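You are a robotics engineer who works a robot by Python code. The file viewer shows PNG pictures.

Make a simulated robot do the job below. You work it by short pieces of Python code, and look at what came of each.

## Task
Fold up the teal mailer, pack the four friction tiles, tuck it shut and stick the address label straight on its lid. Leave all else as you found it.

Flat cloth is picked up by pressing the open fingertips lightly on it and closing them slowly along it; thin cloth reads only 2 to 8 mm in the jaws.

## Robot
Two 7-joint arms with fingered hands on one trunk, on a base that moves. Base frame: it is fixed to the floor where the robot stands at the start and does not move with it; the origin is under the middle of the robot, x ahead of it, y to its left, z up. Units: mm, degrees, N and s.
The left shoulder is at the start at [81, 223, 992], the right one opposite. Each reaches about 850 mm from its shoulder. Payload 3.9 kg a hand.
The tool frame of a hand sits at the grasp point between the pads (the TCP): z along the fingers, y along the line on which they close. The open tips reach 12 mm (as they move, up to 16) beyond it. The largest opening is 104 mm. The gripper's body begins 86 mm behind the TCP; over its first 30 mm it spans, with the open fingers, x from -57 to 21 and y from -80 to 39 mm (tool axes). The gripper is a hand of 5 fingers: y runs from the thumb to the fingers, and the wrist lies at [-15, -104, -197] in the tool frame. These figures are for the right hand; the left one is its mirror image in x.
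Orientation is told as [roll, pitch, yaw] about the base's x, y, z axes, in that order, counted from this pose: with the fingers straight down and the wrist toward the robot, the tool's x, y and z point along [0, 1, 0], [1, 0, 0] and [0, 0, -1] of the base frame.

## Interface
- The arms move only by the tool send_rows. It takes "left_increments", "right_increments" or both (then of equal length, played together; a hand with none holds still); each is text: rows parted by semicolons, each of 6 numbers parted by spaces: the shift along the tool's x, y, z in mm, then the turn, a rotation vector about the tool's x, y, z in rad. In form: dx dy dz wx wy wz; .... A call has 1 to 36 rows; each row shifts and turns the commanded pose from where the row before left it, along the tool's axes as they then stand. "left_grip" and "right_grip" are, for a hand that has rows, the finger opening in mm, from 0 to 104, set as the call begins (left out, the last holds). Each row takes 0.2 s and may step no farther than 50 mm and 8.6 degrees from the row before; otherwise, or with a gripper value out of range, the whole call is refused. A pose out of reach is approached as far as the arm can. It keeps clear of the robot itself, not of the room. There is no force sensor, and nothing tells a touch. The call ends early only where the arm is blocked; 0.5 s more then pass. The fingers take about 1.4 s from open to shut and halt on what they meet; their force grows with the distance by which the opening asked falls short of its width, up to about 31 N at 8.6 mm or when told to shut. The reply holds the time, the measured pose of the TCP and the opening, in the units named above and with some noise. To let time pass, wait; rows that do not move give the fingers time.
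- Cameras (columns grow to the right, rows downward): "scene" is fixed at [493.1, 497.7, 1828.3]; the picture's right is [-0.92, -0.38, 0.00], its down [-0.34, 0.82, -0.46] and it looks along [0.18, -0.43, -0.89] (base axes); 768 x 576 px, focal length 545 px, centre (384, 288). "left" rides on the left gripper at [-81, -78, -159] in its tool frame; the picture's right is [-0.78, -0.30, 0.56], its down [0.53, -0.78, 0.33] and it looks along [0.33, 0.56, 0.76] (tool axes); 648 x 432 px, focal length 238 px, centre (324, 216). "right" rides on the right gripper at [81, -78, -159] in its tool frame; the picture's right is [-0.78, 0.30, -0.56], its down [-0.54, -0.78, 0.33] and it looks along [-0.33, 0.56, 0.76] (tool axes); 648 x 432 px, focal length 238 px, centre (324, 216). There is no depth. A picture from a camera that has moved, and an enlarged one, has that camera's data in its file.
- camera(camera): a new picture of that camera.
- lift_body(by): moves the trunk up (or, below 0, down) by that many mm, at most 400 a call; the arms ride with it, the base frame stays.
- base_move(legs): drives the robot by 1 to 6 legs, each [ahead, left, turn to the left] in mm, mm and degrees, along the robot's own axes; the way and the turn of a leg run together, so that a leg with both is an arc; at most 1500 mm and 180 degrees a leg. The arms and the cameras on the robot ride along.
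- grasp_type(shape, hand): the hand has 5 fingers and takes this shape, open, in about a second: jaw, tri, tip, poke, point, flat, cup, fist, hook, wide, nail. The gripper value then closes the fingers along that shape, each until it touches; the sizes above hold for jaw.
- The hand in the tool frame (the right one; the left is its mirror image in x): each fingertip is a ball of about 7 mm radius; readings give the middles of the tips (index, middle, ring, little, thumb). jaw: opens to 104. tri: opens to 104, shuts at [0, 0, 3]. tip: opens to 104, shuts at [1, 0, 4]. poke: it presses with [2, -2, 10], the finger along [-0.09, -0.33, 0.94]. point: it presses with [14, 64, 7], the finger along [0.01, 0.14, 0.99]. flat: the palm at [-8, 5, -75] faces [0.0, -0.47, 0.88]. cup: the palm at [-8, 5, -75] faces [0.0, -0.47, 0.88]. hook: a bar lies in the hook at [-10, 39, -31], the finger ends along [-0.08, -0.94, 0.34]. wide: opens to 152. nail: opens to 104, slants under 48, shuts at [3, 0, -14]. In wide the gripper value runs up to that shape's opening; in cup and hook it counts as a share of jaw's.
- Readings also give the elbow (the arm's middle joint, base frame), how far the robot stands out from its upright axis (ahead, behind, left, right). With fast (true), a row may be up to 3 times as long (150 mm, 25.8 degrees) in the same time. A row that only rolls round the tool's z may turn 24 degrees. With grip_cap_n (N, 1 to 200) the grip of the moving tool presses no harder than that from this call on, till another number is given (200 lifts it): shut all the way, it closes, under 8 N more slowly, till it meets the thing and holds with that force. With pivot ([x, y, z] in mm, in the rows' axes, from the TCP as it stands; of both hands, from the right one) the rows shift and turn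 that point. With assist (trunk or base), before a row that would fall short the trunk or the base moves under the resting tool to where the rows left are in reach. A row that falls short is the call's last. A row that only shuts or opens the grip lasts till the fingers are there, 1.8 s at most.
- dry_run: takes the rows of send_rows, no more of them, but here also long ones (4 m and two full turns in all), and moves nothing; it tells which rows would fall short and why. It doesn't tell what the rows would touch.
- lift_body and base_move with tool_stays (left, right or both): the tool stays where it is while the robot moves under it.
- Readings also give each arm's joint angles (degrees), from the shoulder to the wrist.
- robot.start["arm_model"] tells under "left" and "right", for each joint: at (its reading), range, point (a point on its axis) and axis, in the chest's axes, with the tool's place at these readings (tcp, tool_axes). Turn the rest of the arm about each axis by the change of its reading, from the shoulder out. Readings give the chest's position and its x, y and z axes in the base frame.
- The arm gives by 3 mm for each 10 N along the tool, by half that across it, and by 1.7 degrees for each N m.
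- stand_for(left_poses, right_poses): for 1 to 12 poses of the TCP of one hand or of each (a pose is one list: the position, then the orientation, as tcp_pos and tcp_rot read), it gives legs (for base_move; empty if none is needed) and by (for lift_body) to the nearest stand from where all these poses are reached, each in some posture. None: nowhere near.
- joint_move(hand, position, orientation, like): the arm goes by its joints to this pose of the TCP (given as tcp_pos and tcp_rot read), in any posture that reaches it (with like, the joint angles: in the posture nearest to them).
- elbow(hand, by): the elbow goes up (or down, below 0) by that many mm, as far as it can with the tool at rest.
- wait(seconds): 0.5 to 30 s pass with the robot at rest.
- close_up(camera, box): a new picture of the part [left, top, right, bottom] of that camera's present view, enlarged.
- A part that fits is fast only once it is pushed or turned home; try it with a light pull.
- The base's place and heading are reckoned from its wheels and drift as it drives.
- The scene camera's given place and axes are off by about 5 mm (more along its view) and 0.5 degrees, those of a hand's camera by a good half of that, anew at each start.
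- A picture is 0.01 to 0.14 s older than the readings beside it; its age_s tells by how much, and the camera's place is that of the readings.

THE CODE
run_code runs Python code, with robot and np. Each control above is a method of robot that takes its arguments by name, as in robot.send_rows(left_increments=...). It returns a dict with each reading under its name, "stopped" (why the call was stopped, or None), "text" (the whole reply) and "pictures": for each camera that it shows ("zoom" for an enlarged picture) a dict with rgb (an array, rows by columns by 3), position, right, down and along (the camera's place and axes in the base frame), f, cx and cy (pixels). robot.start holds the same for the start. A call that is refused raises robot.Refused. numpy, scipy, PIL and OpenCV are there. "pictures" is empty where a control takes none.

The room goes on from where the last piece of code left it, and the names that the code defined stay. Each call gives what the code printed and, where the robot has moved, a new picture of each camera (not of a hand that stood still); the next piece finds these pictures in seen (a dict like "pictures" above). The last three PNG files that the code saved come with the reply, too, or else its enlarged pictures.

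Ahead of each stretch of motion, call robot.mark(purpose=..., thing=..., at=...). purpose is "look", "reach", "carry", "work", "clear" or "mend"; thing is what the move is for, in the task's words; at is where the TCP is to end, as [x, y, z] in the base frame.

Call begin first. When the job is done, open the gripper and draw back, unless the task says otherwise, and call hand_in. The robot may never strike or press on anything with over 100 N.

Request:
begin()

```text
The code runs in /workdir/runs/start0.
clock: 0.0
left_tcp_pos: [568.7, 179.5, 1057.4]
left_tcp_rot: [0.1, 0.1, 0.0]
left_opening: 103.7
left_shape: jaw
left_fingertips: [[-5.9, 57.9, 3.2], [10.6, 58.7, 3.7], [28.3, 60.8, -0.1], [43.2, 56.9, -19.0], [0.0, -58.8, 1.7]]
left_joint angles: [109.9, 30.6, -45.6, 92.8, 61.6, -115.4, 45.0]
left_elbow: [366.2, 374.3, 1033.2]
right_tcp_pos: [404.0, -168.8, 1053.5]
right_tcp_rot: [-0.1, 0.1, -0.1]
right_opening: 103.5
right_shape: jaw
right_fingertips: [[5.8, 57.7, 3.0], [-10.8, 59.1, 4.7], [-27.6, 58.6, -0.3], [-42.7, 56.7, -18.8], [0.2, -58.7, 2.0]]
right_joint angles: [126.7, 44.8, -56.1, 122.2, 93.4, -115.3, 75.1]
right_elbow: [306.1, -440.5, 1095.9]
trunk travel left (down, up): [-125.0, 266.0]
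robot x, y, heading: [0.1, 1.4, -0.2]
stands out: [645.0, 439.0, 457.0, 518.0]
chest position: [45.1, -0.4, 1001.4]
chest axes: [[0.9679, 0.0, -0.2513], [0.0, 1.0, 0.0002], [0.2513, -0.0002, 0.9679]]
at 0 s; pictures: scene, right, left
```

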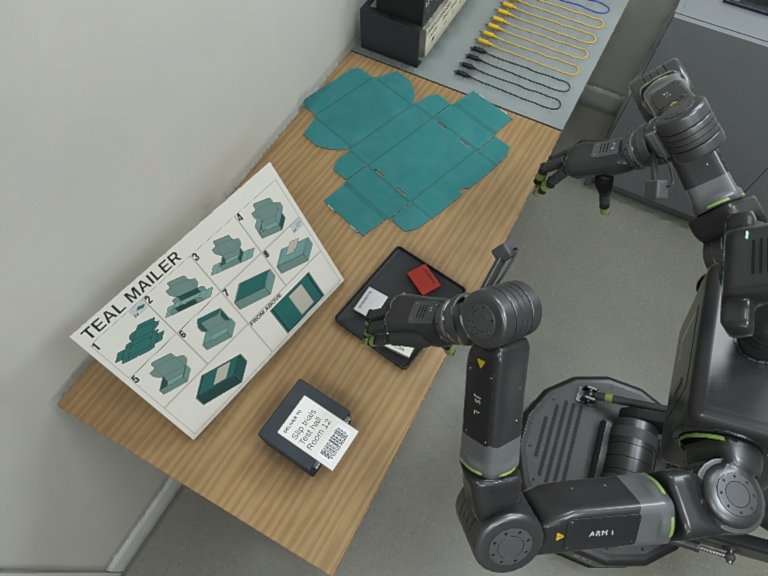

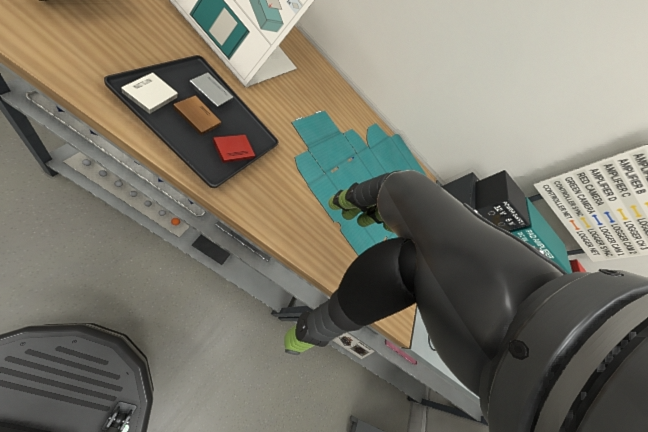

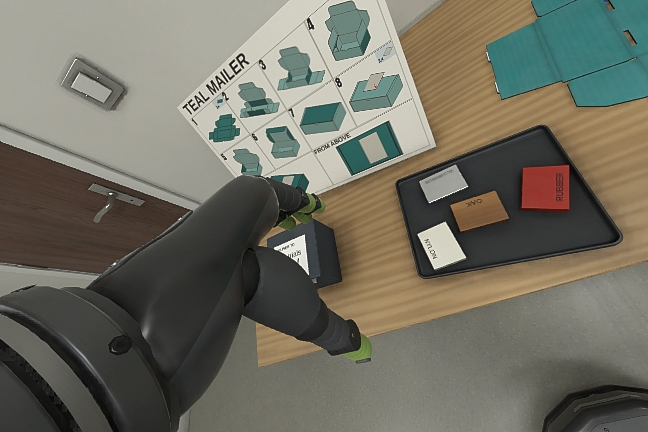

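```python
import json, numpy as np
from PIL import Image
print(robot.start.keys())
print(json.dumps(robot.start['arm_model'])[:3000])
r=robot.close_up(camera='scene',box=[60,150,360,450])
Image.fromarray(r['pictures']['zoom']['rgb']).save('sheet.png')
print(r['pictures']['zoom']['rgb'].shape,{k:v for k,v in r['pictures']['zoom'].items() if k!='rgb'})
r=robot.close_up(camera='scene',box=[290,55,530,245])
Image.fromarray(r['pictures']['zoom']['rgb']).save('blank.png')
zb=r['pictures']['zoom']
r=robot.close_up(camera='left',box=[170,0,450,210])
Image.fromarray(r['pictures']['zoom']['rgb']).save('sheetL.png')
print(r['text'])
```

```text
dict_keys(['stopped', 'text', 'clock', 'left_tcp_pos', 'left_tcp_rot', 'left_opening', 'left_shape', 'left_fingertips', 'left_joint angles', 'left_elbow', 'right_tcp_pos', 'right_tcp_rot', 'right_opening', 'right_shape', 'right_fingertips', 'right_joint angles', 'right_elbow', 'trunk travel left (down, up)', 'robot x, y, heading', 'stands out', 'chest position', 'chest axes', 'pictures', 'arm_model'])
{"left": {"at": [109.93, 30.57, -45.55, 92.77, 61.56, -115.36, 44.98], "range": [[-66.0, 170.0], [-23.0, 147.0], [-147.0, 147.0], [2.0, 144.0], [-164.0, 164.0], [-115.0, 115.0], [-172.0, 172.0]], "point": [[37.3, 153.7, 0.1], [37.3, 223.2, 0.1], [116.8, 273.2, 29.2], [304.3, 377.6, 112.6], [326.5, 325.3, 193.5], [339.1, 194.1, 351.2], [382.2, 194.1, 317.1]], "axis": [[0.0, -1.0, 0.0002], [-0.3433, 0.0002, 0.9392], [-0.8087, -0.5086, -0.2955], [0.5795, -0.603, -0.5482], [-0.0614, 0.6384, -0.7673], [-0.4386, -0.7078, -0.5538], [-0.7838, -0.0001, 0.621]], "slides": [false, false, false, false, false, false, false], "tcp": [489.9, 179.1, 186.7], "tool_axes": [[-0.0005, 1.0, -0.0004], [0.9677, 0.0006, 0.2523], [0.2523, -0.0003, -0.9677]]}, "right":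 {"at": [126.71, 44.79, -56.12, 122.19, 93.44, -115.28, 75.1], "range": [[-66.0, 170.0], [-23.0, 147.0], [-147.0, 147.0], [2.0, 144.0], [-164.0, 164.0], [-115.0, 115.0], [-172.0, 172.0]], "point": [[37.3, -153.4, 0.2], [37.3, -222.9, 0.2], [93.1, -292.1, 42.0], [226.0, -441.9, 155.6], [218.7, -362.9, 214.6], [179.8, -183.2, 306.6], [222.9, -183.2, 272.5]], "axis": [[0.0, -1.0, 0.0002], [0.5998, -0.0002, -0.8002], [0.5679, -0.7044, 0.4258], [-0.8122, -0.3955, 0.4288], [-0.1894, 0.8741, 0.4474], [0.5995, -0.2579, 0.7577], [0.7841, -0.0009, -0.6206]], "slides": [false, false, false, false, false, false, false], "tcp": [330.7, -168.4, 142.2], "tool_axes": [[0.0012, 1.0, 0.0001], [0.9675, -0.0012, 0.2527], [0.2527, -0.0003, -0.9675]]}}
(576, 768, 3) {'position': array([ 493.1,  497.7, 1828.3]), 'right': array([-0.9242, -0.3819,  0.    ]), 'down': array([-0.3385,  0.8193, -0.4628]), 'along': array([ 0.1767, -0.4277, -0.8865]), 'f': 1047.2, 'cx': 718.1, 'cy': 265.0, 'age_s': 0.047}
2.06 times; it has an f, cx and cy of its own
at 0 s; pictures: sheet.png, blank.png, sheetL.png
```

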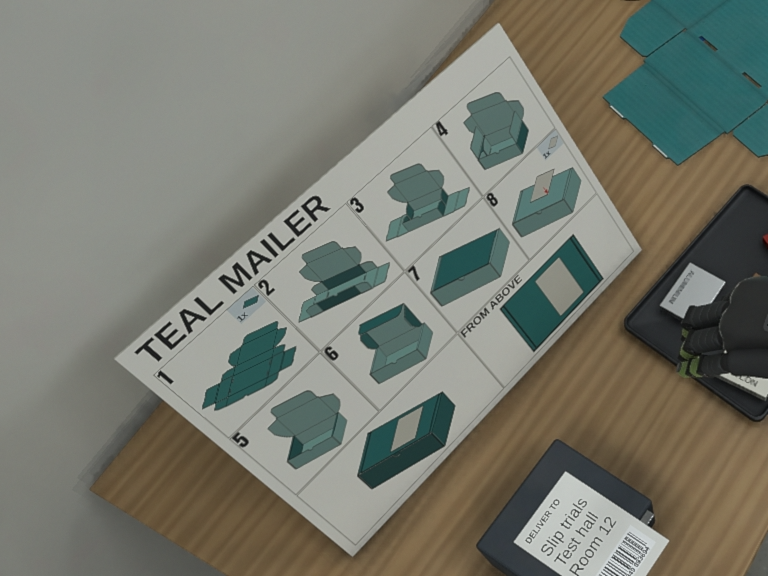

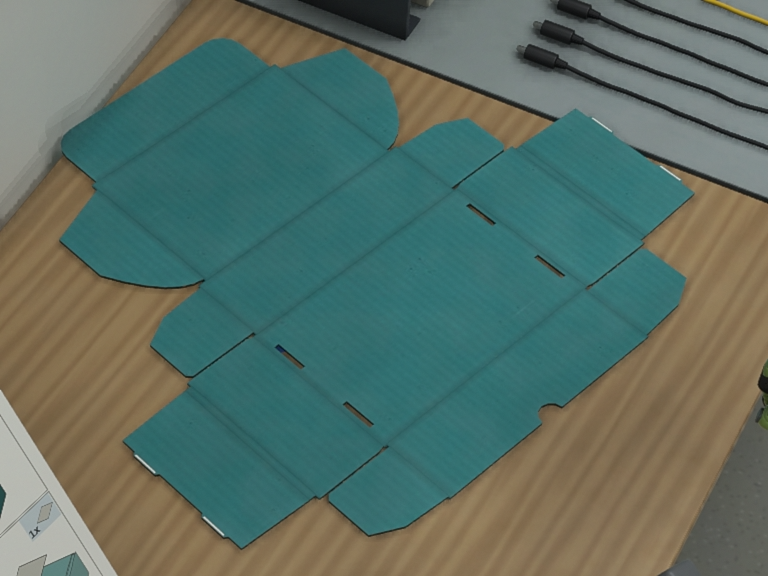

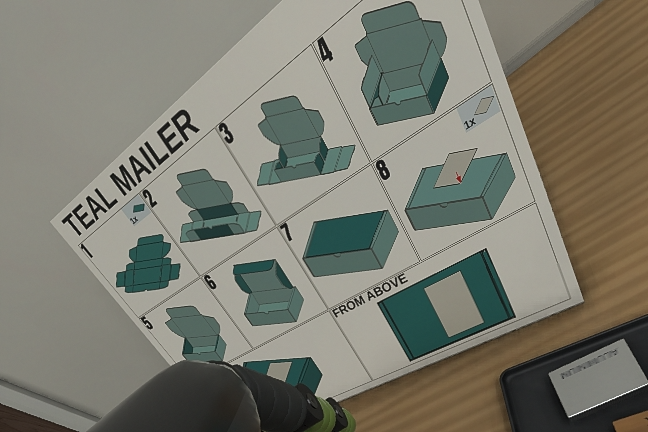

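```python
import cv2
def zoom(cam,box,name=None):
    r=robot.close_up(camera=cam,box=box)
    p=r['pictures']['zoom']
    if name: Image.fromarray(p['rgb']).save(name)
    return p
zoom('left',[230,30,345,110],'a.png');zoom('left',[295,0,415,80],'b.png');zoom('left',[320,30,440,110],'c.png')
```

```text
at 0 s; pictures: a.png, b.png, c.png
```

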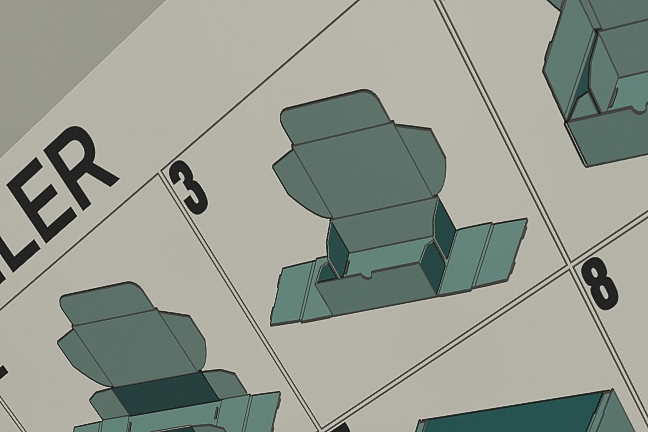

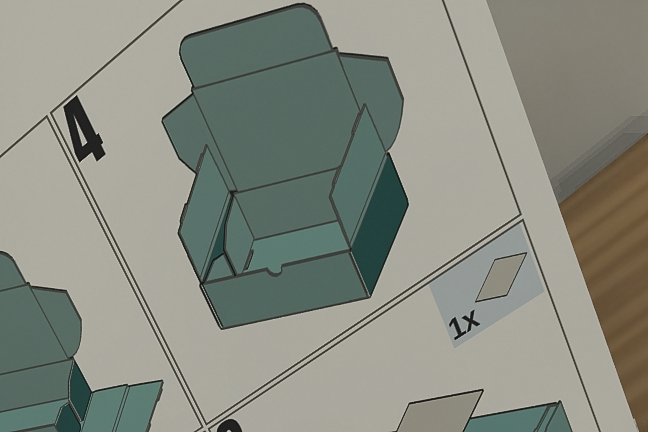

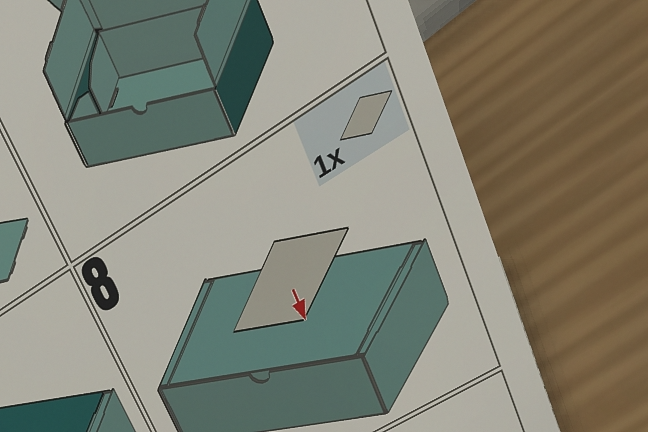

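```python
ims=[]
for box in ([100,260,228,356],[195,190,323,286],[135,305,263,401],[220,235,348,331]):
    ims.append(zoom('scene',box)['rgb'])
Image.fromarray(np.vstack([np.hstack(ims[:2]),np.hstack(ims[2:])])).save('a.png')
```

```text
at 0 s; pictures: a.png
```

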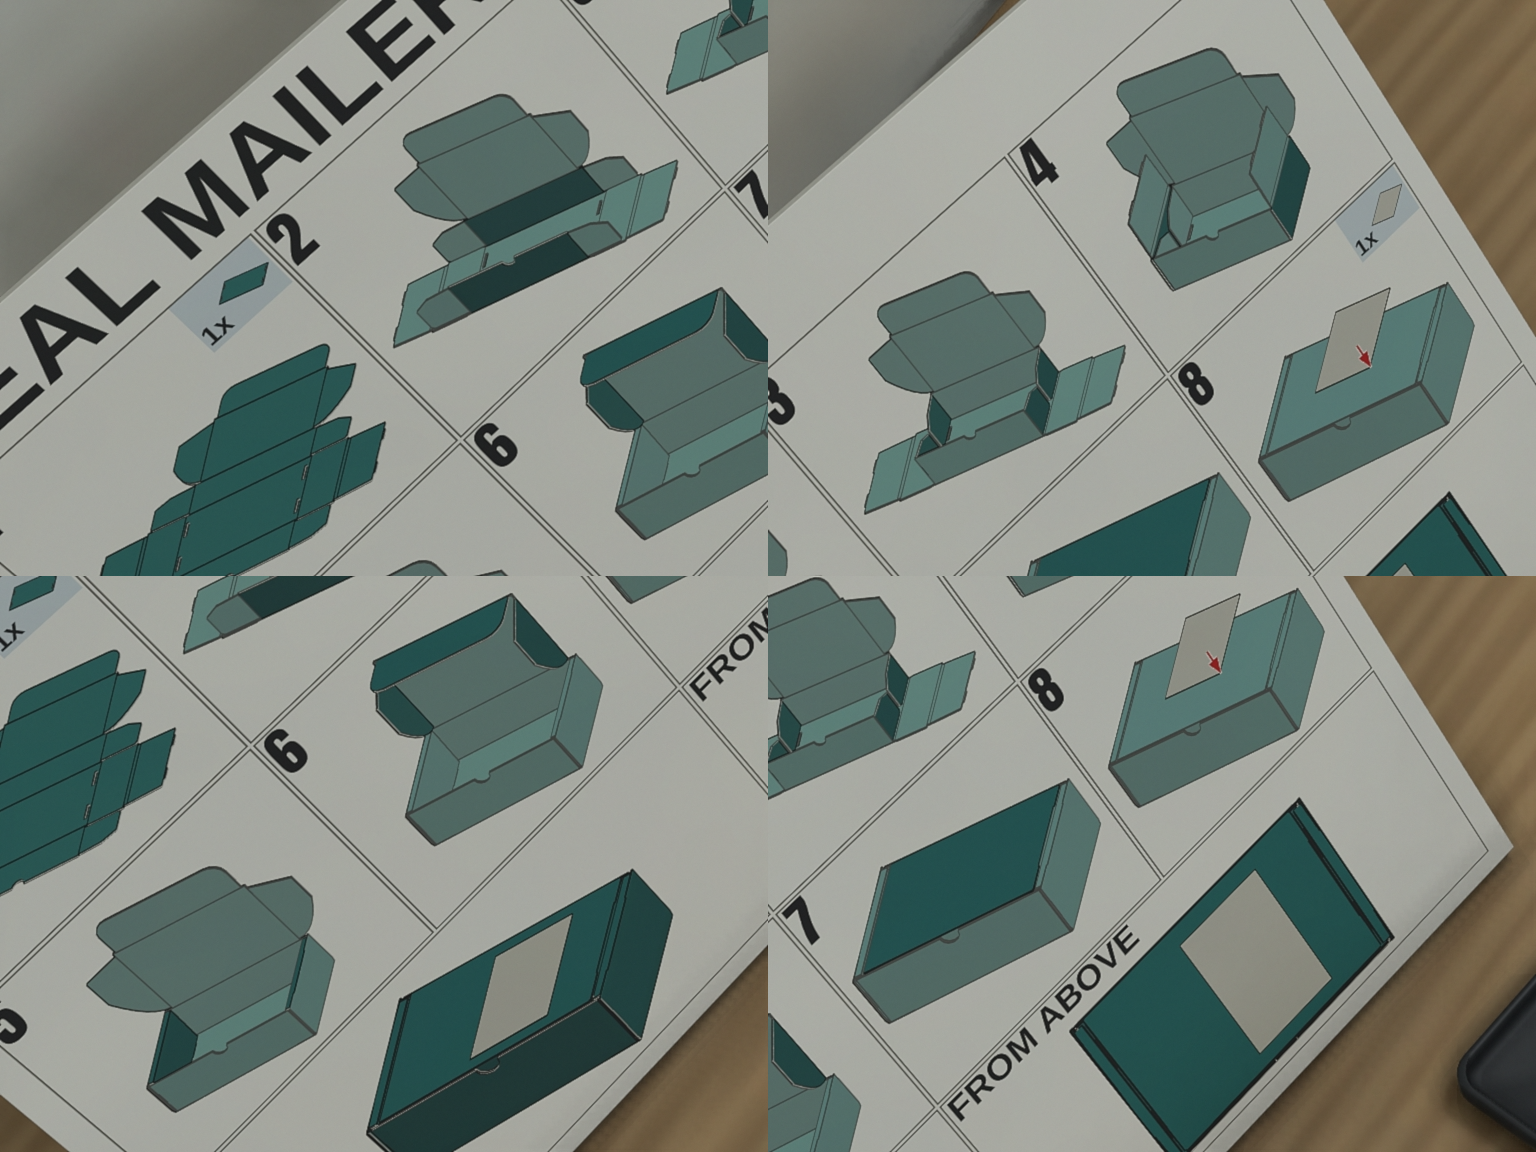

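```python
from scipy.spatial.transform import Rotation as Rot
def axes(p):
    return np.array([p['right'],p['down'],p['along']],float)
def ray(p,u,v):
    d=np.array(p['right'])*(u-p['cx'])/p['f']+np.array(p['down'])*(v-p['cy'])/p['f']+np.array(p['along'])
    return np.array(p['position'],float),d/np.linalg.norm(d)
def onz(p,u,v,z):
    o,d=ray(p,u,v); return o+d*(z-o[2])/d[2]
def proj(p,X):
    X=np.asarray(X,float); q=(X-np.array(p['position']))@axes(p).T
    return np.stack([p['cx']+p['f']*q[...,0]/q[...,2],p['cy']+p['f']*q[...,1]/q[...,2]],-1)
def tri(obs):
    A=np.zeros((3,3));b=np.zeros(3)
    for p,u,v in obs:
        o,d=ray(p,u,v);M=np.eye(3)-np.outer(d,d);A+=M;b+=M@o
    X=np.linalg.solve(A,b)
    res=[np.linalg.norm(np.cross(X-ray(p,u,v)[0],ray(p,u,v)[1])) for p,u,v in obs]
    return X.round(1),np.round(res,1)
def ortho(p,z,x0,x1,y0,y1,s=2):
    # up = +x, left = +y
    xs=x1-(np.arange(int((x1-x0)*s))+.5)/s; ys=y1-(np.arange(int((y1-y0)*s))+.5)/s
    Y,X=np.meshgrid(ys,xs); P=np.stack([X,Y,np.full_like(X,z)],-1)
    uv=proj(p,P).astype(np.float32)
    return cv2.remap(p['rgb'],uv[...,0]-.5,uv[...,1]-.5,cv2.INTER_CUBIC)
zs=zoom('scene',[315,150,443,246],'a.png')
zl=zoom('left',[470,0,648,119],'b.png')
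zr=zoom('right',[280,100,430,200],'c.png')
for z in (zs,zl,zr): print({k:v for k,v in z.items() if k!='rgb'})
```

```text
{'position': array([ 493.1,  497.7, 1828.3]), 'right': array([-0.9242, -0.3819,  0.    ]), 'down': array([-0.3385,  0.8193, -0.4628]), 'along': array([ 0.1767, -0.4277, -0.8865]), 'f': 3272.4, 'cx': 414.0, 'cy': 828.0, 'age_s': 0.047}
{'position': array([ 491. ,   97.6, 1217.8]), 'right': array([-0.2958, -0.7765, -0.5565]), 'down': array([-0.7792,  0.5332, -0.3296]), 'along': array([ 0.5525,  0.3361, -0.7628]), 'f': 863.8, 'cx': -528.2, 'cy': 784.1, 'age_s': 0.046}
{'position': array([ 324.1,  -89.2, 1213.5]), 'right': array([ 0.296 , -0.7768,  0.5558]), 'down': array([-0.7771, -0.5342, -0.3327]), 'along': array([ 0.5553, -0.3334, -0.7618]), 'f': 1028.0, 'cx': 190.1, 'cy': 501.1, 'age_s': 0.034}
at 0 s; pictures: a.png, b.png, c.png
```

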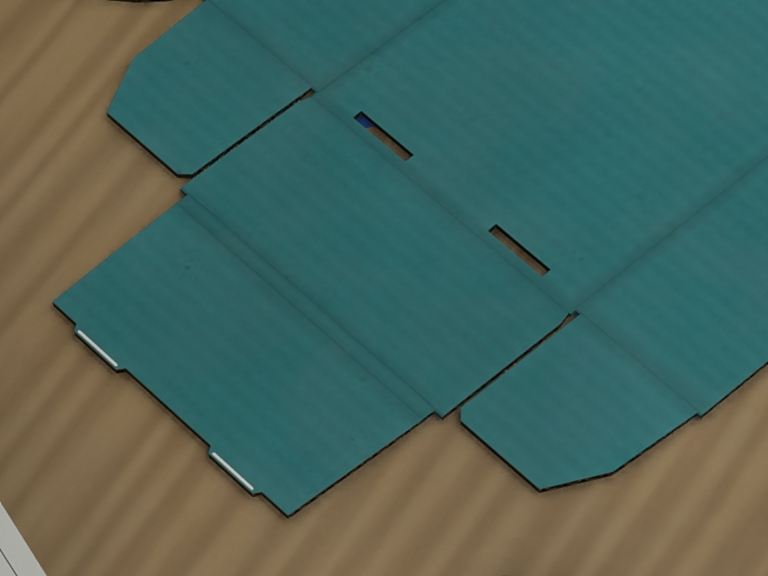

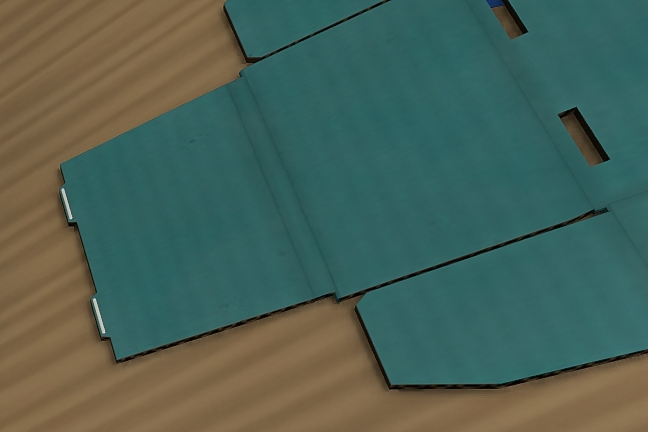

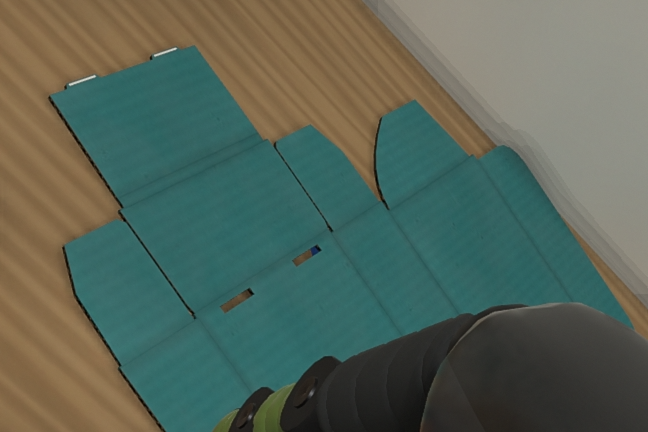

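```python
pts={'innerFar':((53,302),(61,163),(195,45)),'innerNear':((288,514),(117,359),(51,96)),
'earTip':((539,489),(390,385),(64,247)),'outerNear':((441,417),(336,298),(121,210)),'corner':((577,311),(606,207),(196,316))}
for k,(a,b,c) in pts.items():
    print(k,tri([(zs,*a),(zl,*b),(zr,*c)]),tri([(zl,*b),(zr,*c)]),tri([(zs,*a),(zl,*b)]),tri([(zs,*a),(zr,*c)]))
S0=robot.camera(camera='scene')['pictures']['scene']
L0=robot.camera(camera='left')['pictures']['left']
R0=robot.camera(camera='right')['pictures']['right']
```

```text
innerFar (array([ 907.3, -155.7,  812.2]), array([6.3, 9.1, 5. ])) (array([ 881.4, -150.1,  832.8]), array([2.5, 2.5])) (array([ 920.8, -170.5,  788.1]), array([4.8, 4.8])) (array([ 911.2, -152.4,  812.8]), array([2.9, 2.9]))
innerNear (array([ 785.1, -100.5,  811.6]), array([5.7, 8.9, 4.6])) (array([765.8, -97.4, 831. ]), array([2.7, 2.7])) (array([ 799.5, -118.9,  777.3]), array([2.7, 2.7])) (array([789.8, -97.9, 811.5]), array([1.9, 1.9]))
earTip (array([ 702. , -146.9,  810.9]), array([7. , 9.6, 3.7])) (array([ 686.2, -142.1,  829.8]), array([2.4, 2.4])) (array([ 719.2, -180.2,  756.9]), array([3.7, 3.7])) (array([ 708.8, -145.6,  807.4]), array([1.5, 1.5]))
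outerNear (array([ 748.5, -163.3,  811.6]), array([6.9, 9.5, 4.4])) (array([ 730.9, -158. ,  830.7]), array([2.8, 2.8])) (array([ 763.9, -189.3,  770.3]), array([4.5, 4.5])) (array([ 754.8, -161.6,  809.2]), array([2.5, 2.5]))
corner (array([ 716.9, -226.7,  814.6]), array([ 8.1, 10.3,  3.6])) (array([ 699.7, -218.6,  833.9]), array([2.5, 2.5])) (array([ 731.4, -259.2,  770.8]), array([6.7, 6.7])) (array([ 724.9, -226.7,  809.5]), array([2.4, 2.4]))
at 0 s; pictures: none, as the robot has not moved
```

```python
def grid(img,x0,x1,y0,y1,s,step=50):
    img=img.copy()
    for x in range(int(np.ceil(x0/step)*step),int(x1)+1,step):
        r=int((x1-x)*s); cv2.line(img,(0,r),(12,r),(255,255,0),1); cv2.putText(img,str(x),(14,r+4),0,0.4,(255,255,0),1)
        for y in range(int(np.ceil(y0/step)*step),int(y1)+1,step):
            c=int((y1-y)*s); cv2.drawMarker(img,(c,r),(255,255,0),cv2.MARKER_CROSS,5,1)
    for y in range(int(np.ceil(y0/step)*step),int(y1)+1,step):
        c=int((y1-y)*s); cv2.putText(img,str(y),(c-15,12),0,0.4,(255,255,0),1)
    return img
o=ortho(S0,815,350,1200,-850,700,1)
Image.fromarray(grid(o,350,1200,-850,700,1,100)).save('a.png')
o=ortho(zb,815,520,1130,-750,-50,2)
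Image.fromarray(grid(o,520,1130,-750,-50,2)).save('b.png')
```

```text
at 0 s; pictures: a.png, b.png
```

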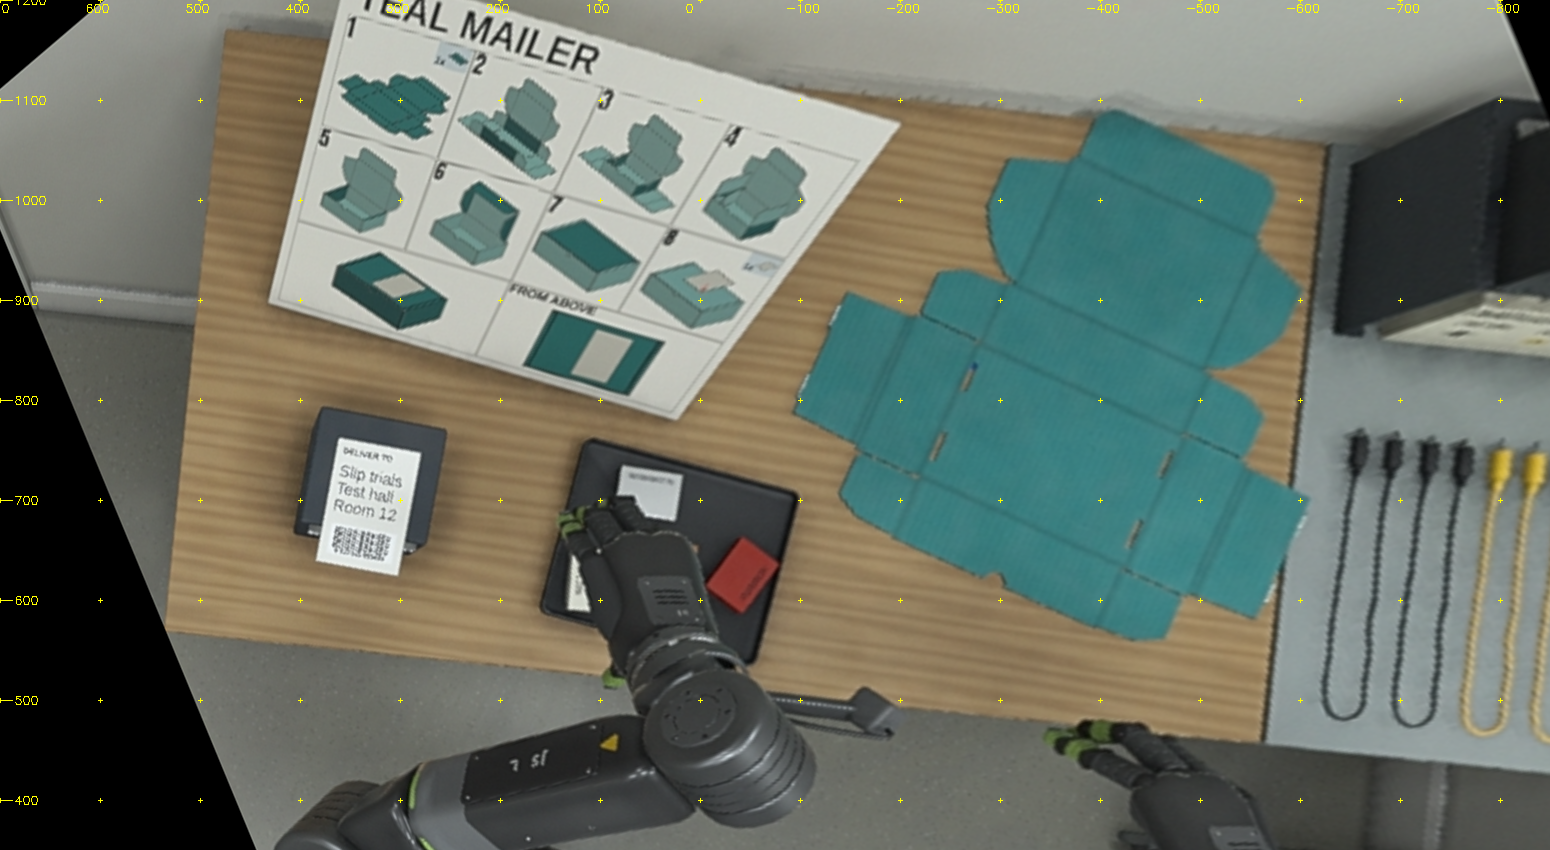

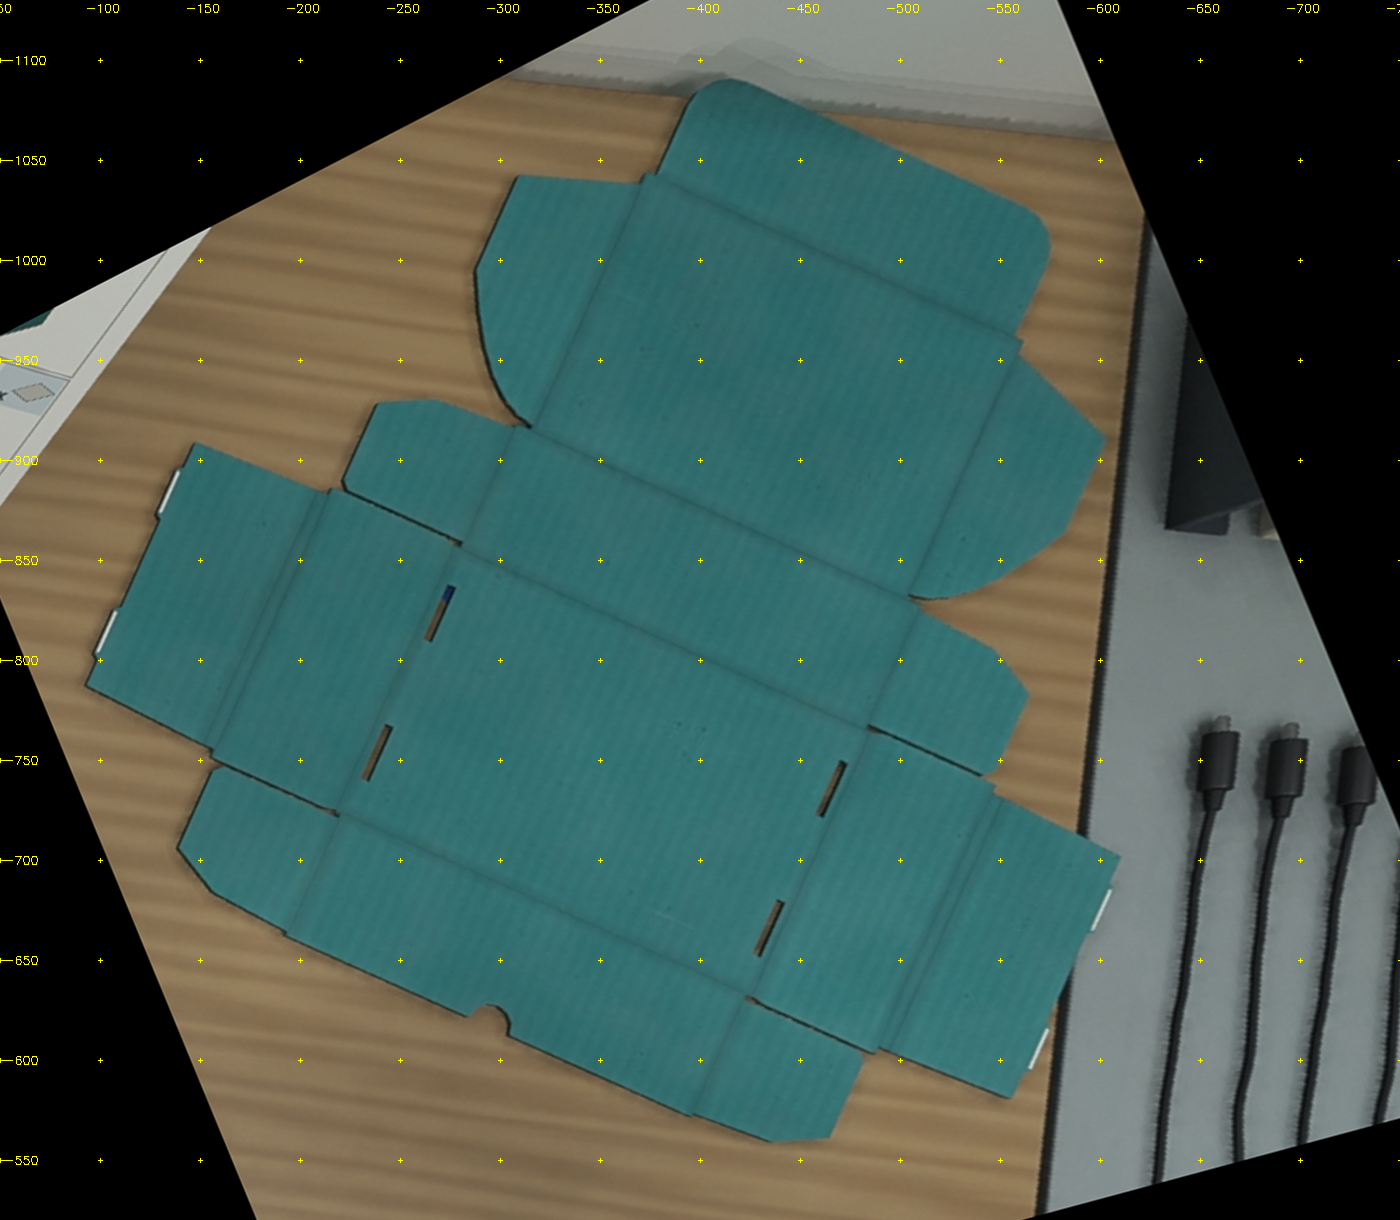

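```python
zt=zoom('left',[320,310,400,370]); zf=zoom('right',[265,305,345,365]); 
zt2=zoom('left',[265,180,345,240]); zf2=zoom('right',[315,170,395,230]); 
Image.fromarray(np.vstack([np.hstack([zt['rgb'],zf['rgb']]),np.hstack([zt2['rgb'],zf2['rgb']])])).save('a.png')
zp=zoom('scene',[245,375,373,481],'b.png')
zsh=zoom('scene',[510,140,638,236],'c.png')
```

```text
at 0 s; pictures: a.png, b.png, c.png
```

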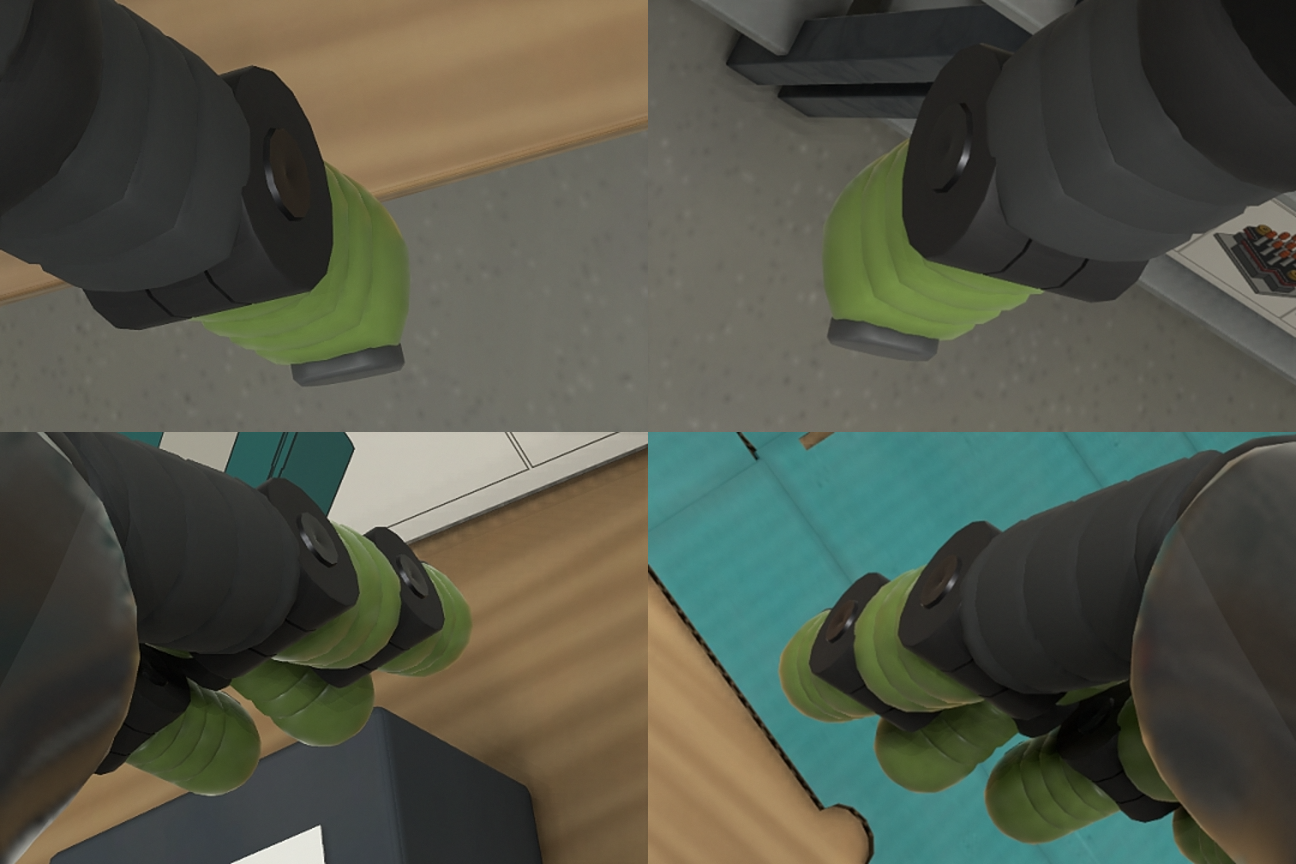

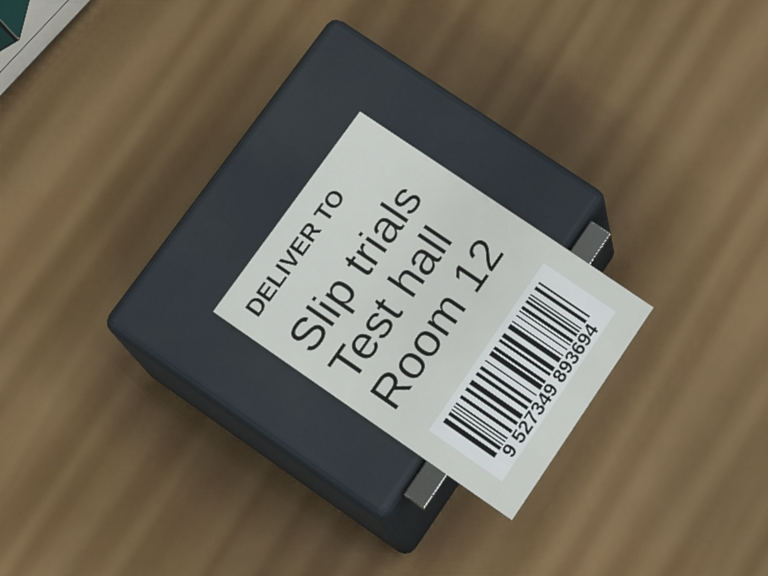

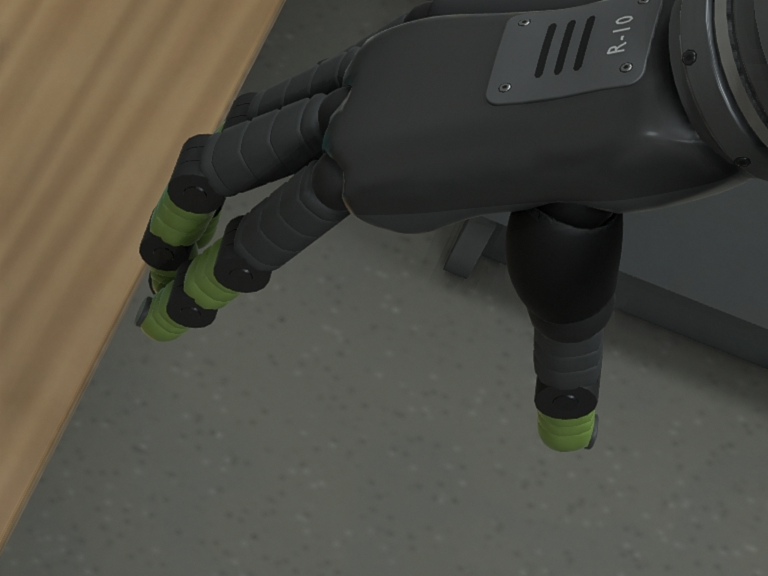

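```python
R0m=np.array([[0,1,0],[1,0,0],[0,0,-1]],float).T
def Rof(rpy): return Rot.from_euler('xyz',rpy,degrees=True).as_matrix()@R0m
def rpyof(R): return Rot.from_matrix(R@R0m.T).as_euler('xyz',degrees=True)
st=robot.start
def tips(st,h):
    R=Rof(st[h+'_tcp_rot']); return np.array(st[h+'_tcp_pos'])+np.array(st[h+'_fingertips'])@R.T
def draw(p,P,rad=7,col=(255,0,0),img=None):
    img=p['rgb'].copy() if img is None else img
    for X in np.atleast_2d(P):
        uv=proj(p,X); d=(X-np.array(p['position']))@np.array(p['along'])
        cv2.circle(img,(int(uv[0]*16),int(uv[1]*16)),int(16*rad*p['f']/d),col,1,cv2.LINE_AA,4)
    return img
zshl=zoom('scene',[350,290,478,386])
a=draw(zsh,tips(st,'right'));b=draw(zshl,tips(st,'left'))
Image.fromarray(np.hstack([a,b])).save('a.png')
Image.fromarray(np.vstack([np.hstack([draw(zt,tips(st,'left')[4:]),draw(zf,tips(st,'right')[4:])]),np.hstack([draw(zt2,tips(st,'left')[:4]),draw(zf2,tips(st,'right')[:4])])])).save('b.png')
```

```text
at 0 s; pictures: a.png, b.png
```

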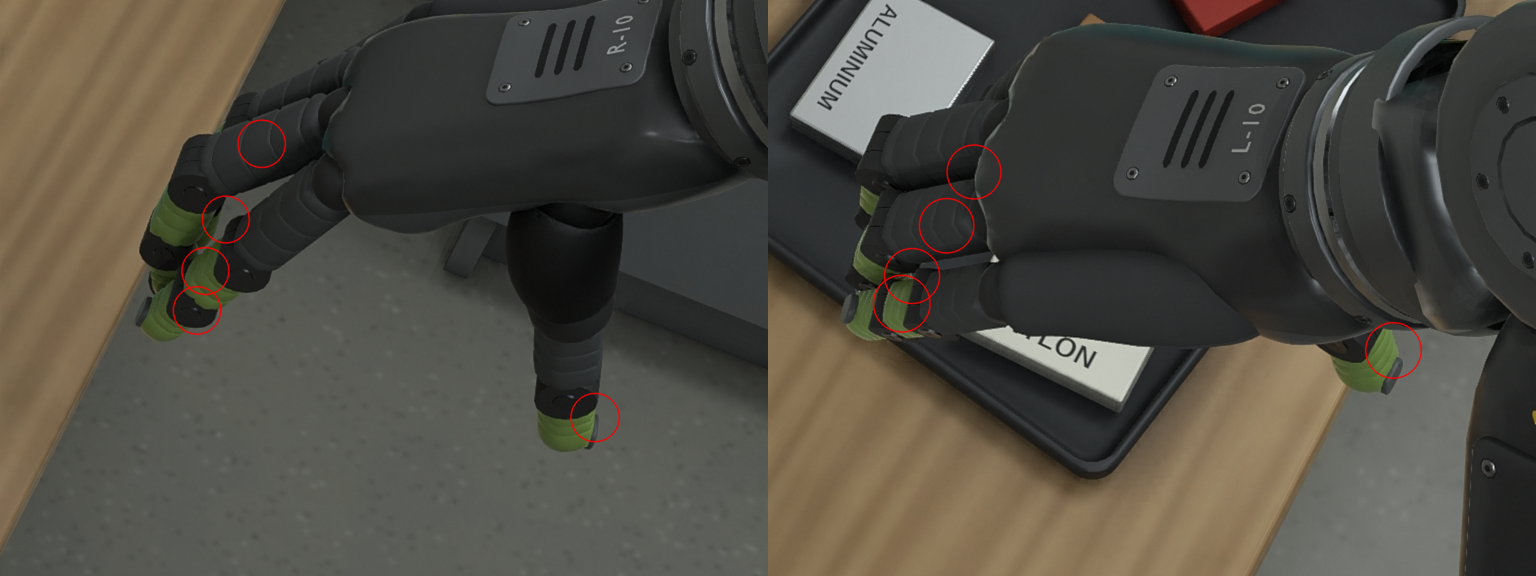

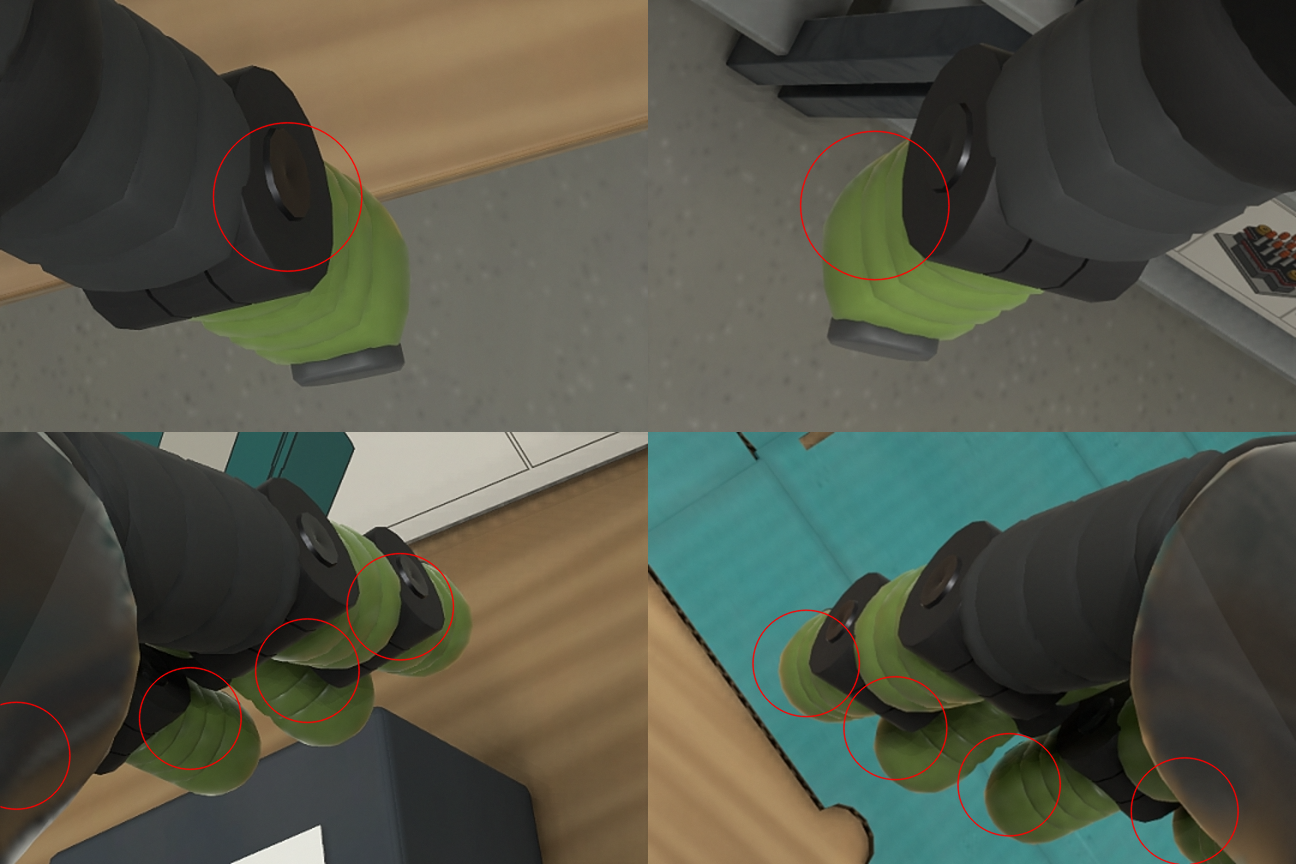

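```python
za=zoom('right',[0,40,330,260],'a.png'); zb2=zoom('right',[200,230,500,430],'b.png'); zc=zoom('scene',[490,350,768,576],'c.png')
for z in (0,100,200,300): print(z,[onz(S0,u,v,z).round() for u,v in ((520,440),(540,395),(580,377),(650,395))],[onz(R0,u,v,z).round() for u,v in ((152,390),(135,350),(90,325),(20,330))])
```

```text
0 [array([226., -33.,   0.]), array([ 205., -206.,    0.]), array([  93., -322.,    0.]), array([-144., -350.,    0.])] [array([ 128., -229.,    0.]), array([ 222., -104.,    0.]), array([248.,  65.,   0.]), array([179., 211.,  -0.])]
100 [array([241.,  -4., 100.]), array([ 221., -168.,  100.]), array([ 115., -277.,  100.]), array([-109., -304.,  100.])] [array([ 145., -218.,  100.]), array([ 230., -103.,  100.]), array([254.,  52., 100.]), array([191., 186., 100.])]
200 [array([256.,  25., 200.]), array([ 236., -129.,  200.]), array([ 137., -232.,  200.]), array([ -74., -257.,  200.])] [array([ 161., -206.,  200.]), array([ 239., -102.,  200.]), array([261.,  40., 200.]), array([203., 161., 200.])]
300 [array([270.,  54., 300.]), array([252., -91., 300.]), array([ 158., -187.,  300.]), array([ -39., -211.,  300.])] [array([ 177., -195.,  300.]), array([ 247., -101.,  300.]), array([267.,  27., 300.]), array([215., 136., 300.])]
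at 0 s; pictures: a.png, b.png, c.png
```

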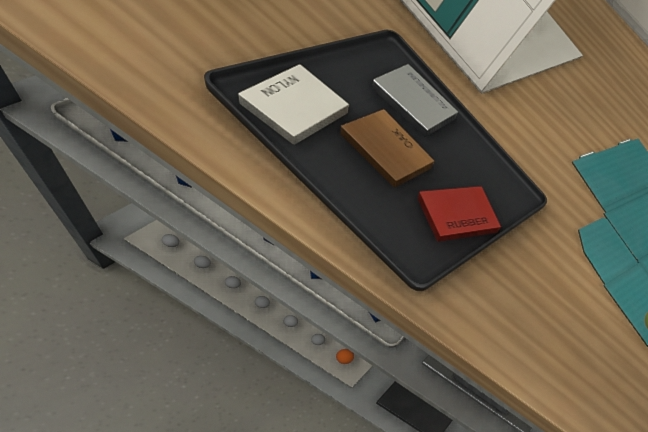

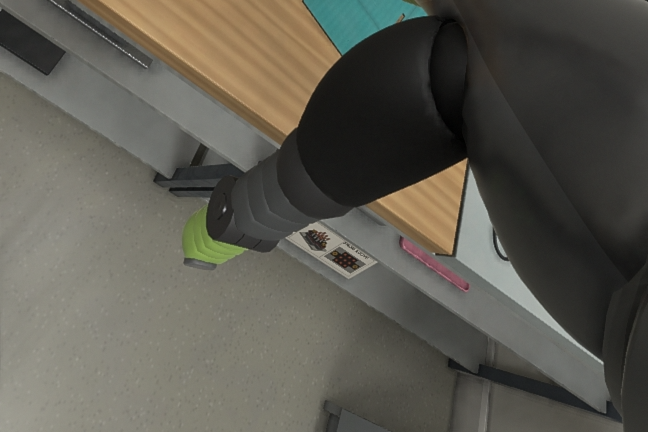

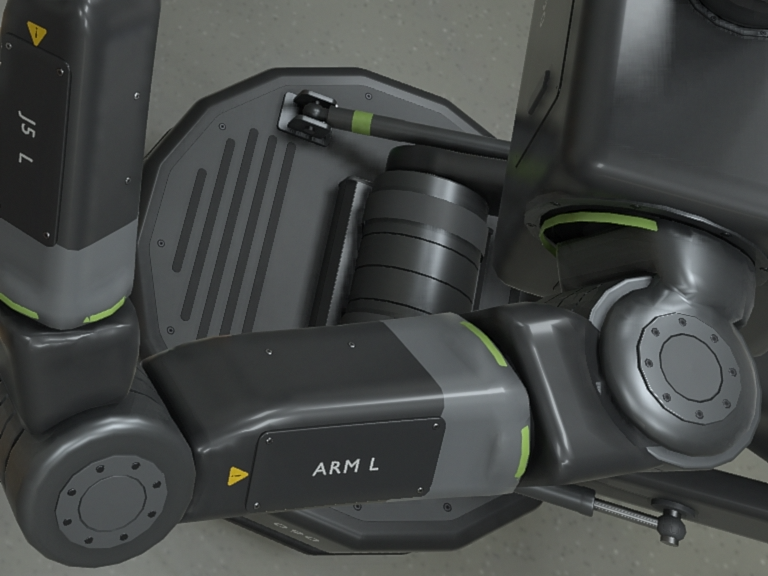

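```python
print('legs',onz(za,103,267,0).round(),onz(zb2,155,180,0).round(),onz(zb2,170,190,0).round(),onz(zb2,450,365,0).round(),'cab',onz(zb2,327,402,0).round(),onz(zb2,395,431,0).round())
print('cab scene',onz(zsh,445,268,0).round(),onz(zsh,768,370,60).round())
AM=st['arm_model']
def fk(h,q):
    m=AM[h]; R=np.eye(3); t=np.zeros(3); pts=[];axs=[]
    for i in range(7):
        a=np.array(m['axis'][i]);a=a/np.linalg.norm(a);p=np.array(m['point'][i])
        pts.append(R@p+t);axs.append(R@a)
        Ri=Rot.from_rotvec(a*np.radians(q[i]-m['at'][i])).as_matrix()
        t=R@(p-Ri@p)+t; R=R@Ri
    return R@np.array(m['tcp'])+t, R@np.array(m['tool_axes']).T, np.array(pts),np.array(axs)
def ik(h,P,R,q0,chest,it=80):
    cp,cR=chest
    Pc=cR.T@(np.asarray(P)-cp); Rc=cR.T@R
    rg=np.array(AM[h]['range']); q=np.array(q0,float); mid=rg.mean(1); half=(rg[:,1]-rg[:,0])/2
    for k in range(it):
        p,Rr,pts,axs=fk(h,q)
        e=np.r_[(Pc-p)/200,Rot.from_matrix(Rc@Rr.T).as_rotvec()]
        J=np.vstack([np.cross(axs,p-pts).T/200,axs.T])
        free=np.ones(7)
        for _ in range(3):
            Jf=J*free
            Ji=Jf.T@np.linalg.inv(Jf@Jf.T+1e-3*np.eye(6))
            n=-0.15*((q-mid)/half)**5*free*(k<it-15)
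            dq=Ji@e+(np.eye(7)-Ji@Jf)@n
            dq*=min(1,0.3/max(1e-9,abs(dq).max()))
            qn=q+np.degrees(dq); bad=((qn<rg[:,0])|(qn>rg[:,1]))&((q<=rg[:,0]+1e-6)|(q>=rg[:,1]-1e-6))&(free>0)
            if not bad.any(): break
            free[bad]=0
        q=np.clip(qn,rg[:,0],rg[:,1])
    p,Rr,pts,axs=fk(h,q)
    return q,np.linalg.norm(Pc-p),np.degrees(np.linalg.norm(Rot.from_matrix(Rc@Rr.T).as_rotvec())),cR@pts[3]+cp
def chest_of(s): return np.array(s['chest position']),np.array(s['chest axes']).T
ch=chest_of(st)
for h in('left','right'):
    print(ik(h,st[h+'_tcp_pos'],Rof(st[h+'_tcp_rot']),st[h+'_joint angles'],ch))
for yaw in (0,45,90):
  for x in (450,600,700):
    print(yaw,x,robot.stand_for(left_poses=[[x,60,820,0,0,-yaw]],right_poses=[[x,-60,820,0,0,yaw]])['text'])
```

```text
legs [639. 493.   0.] [ 529. -543.    0.] [ 524. -587.    0.] [  417. -1597.     0.] cab [  245. -1172.     0.] [  234. -1411.     0.]
cab scene [  268. -1157.     0.] [   58. -1101.    60.]
(array([133.69876184,  40.12426606, -82.61501571,  92.30235765,
        84.23472904, -92.73660166,  51.60553122]), np.float64(1.449228509952941e-13), np.float64(1.4446785445640115e-14), array([ 309.59815589,  418.8294444 , 1123.29797602]))
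(array([ 144.17380219,   49.89092318,  -78.11897976,  122.00832025,
         99.11151169, -101.03109165,   73.20074284]), np.float64(6.355287432313019e-14), np.float64(1.2256920935160419e-14), array([ 252.36663078, -461.25500579, 1139.89079572]))
0 450 legs: []
by: 0.0
0 600 legs: []
by: 0.0
0 700 legs: []
by: -100.0
45 450 legs: []
by: 0.0
45 600 legs: []
by: 0.0
45 700 legs: [[75.0, 0.0, 0.0]]
by: 0.0
90 450 legs: []
by: 0.0
90 600 legs: []
by: -100.0
90 700 legs: [[150.0, 0.0, 0.0]]
by: 0.0
at 0 s; pictures: scene
```

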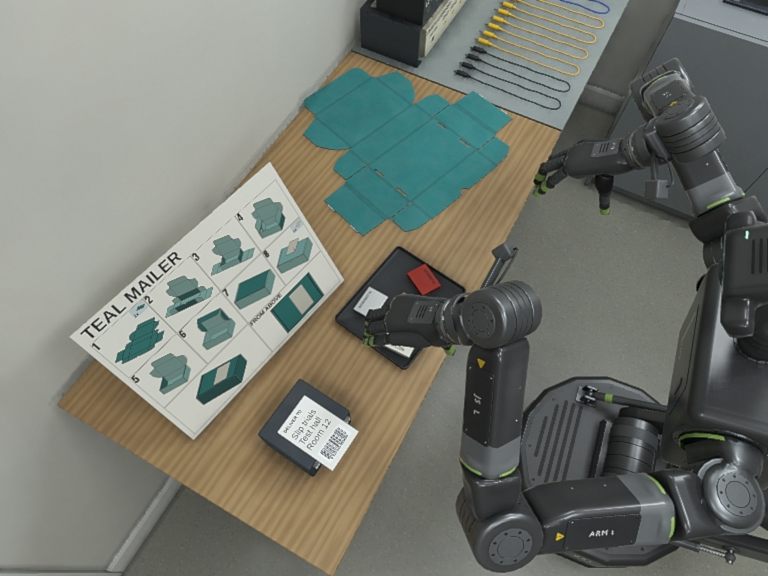

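```python
LOG=[]
def keep(r):
    global cur
    cur={**cur,**{k:v for k,v in r.items() if k not in('pictures',)}}
    LOG.append({k:v for k,v in r.items() if k not in('pictures',)})
    return r
cur=dict(st)
robot.mark(purpose='reach',thing='teal mailer',at=[640,-330,830])
keep(robot.grasp_type(shape='nail',hand='right')); r=keep(robot.grasp_type(shape='nail',hand='left'))
print(r['text'])
a=zoom('scene',[510,140,638,236]); Image.fromarray(a['rgb']).save('a.png')
```

```text
clock: 1.8
left_tcp_pos: [568.5, 179.9, 1057.3]
left_tcp_rot: [0.1, 0.1, 0.1]
left_opening: 98.3
left_shape: nail
left_fingertips: [[0.1, 57.7, 2.2], [9.1, -3.8, -41.9], [24.5, -7.0, -53.3], [36.2, -9.3, -54.8], [0.0, -58.8, 1.7]]
left_joint angles: [109.9, 30.6, -45.5, 92.8, 61.6, -115.4, 45.0]
left_elbow: [367.6, 378.1, 1035.7]
right_tcp_pos: [403.8, -168.5, 1053.4]
right_tcp_rot: [-0.1, 0.1, -0.1]
right_opening: 98.3
right_shape: nail
right_fingertips: [[0.0, 57.5, 1.6], [-8.9, -4.1, -46.6], [-25.3, -7.1, -54.5], [-37.4, -8.1, -61.3], [-0.2, -61.0, 1.7]]
right_joint angles: [126.7, 44.7, -56.1, 122.2, 93.5, -115.3, 75.2]
right_elbow: [302.1, -439.7, 1092.7]
trunk travel left (down, up): [-125.0, 266.0]
robot x, y, heading: [0.1, 1.4, -0.2]
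stands out: [635.0, 439.0, 458.0, 518.0]
chest position: [45.1, -0.4, 1001.4]
chest axes: [[0.9679, 0.0, -0.2512], [0.0, 1.0, 0.0002], [0.2512, -0.0002, 0.9679]]
at 2 s; pictures: scene, right, left, a.png
```

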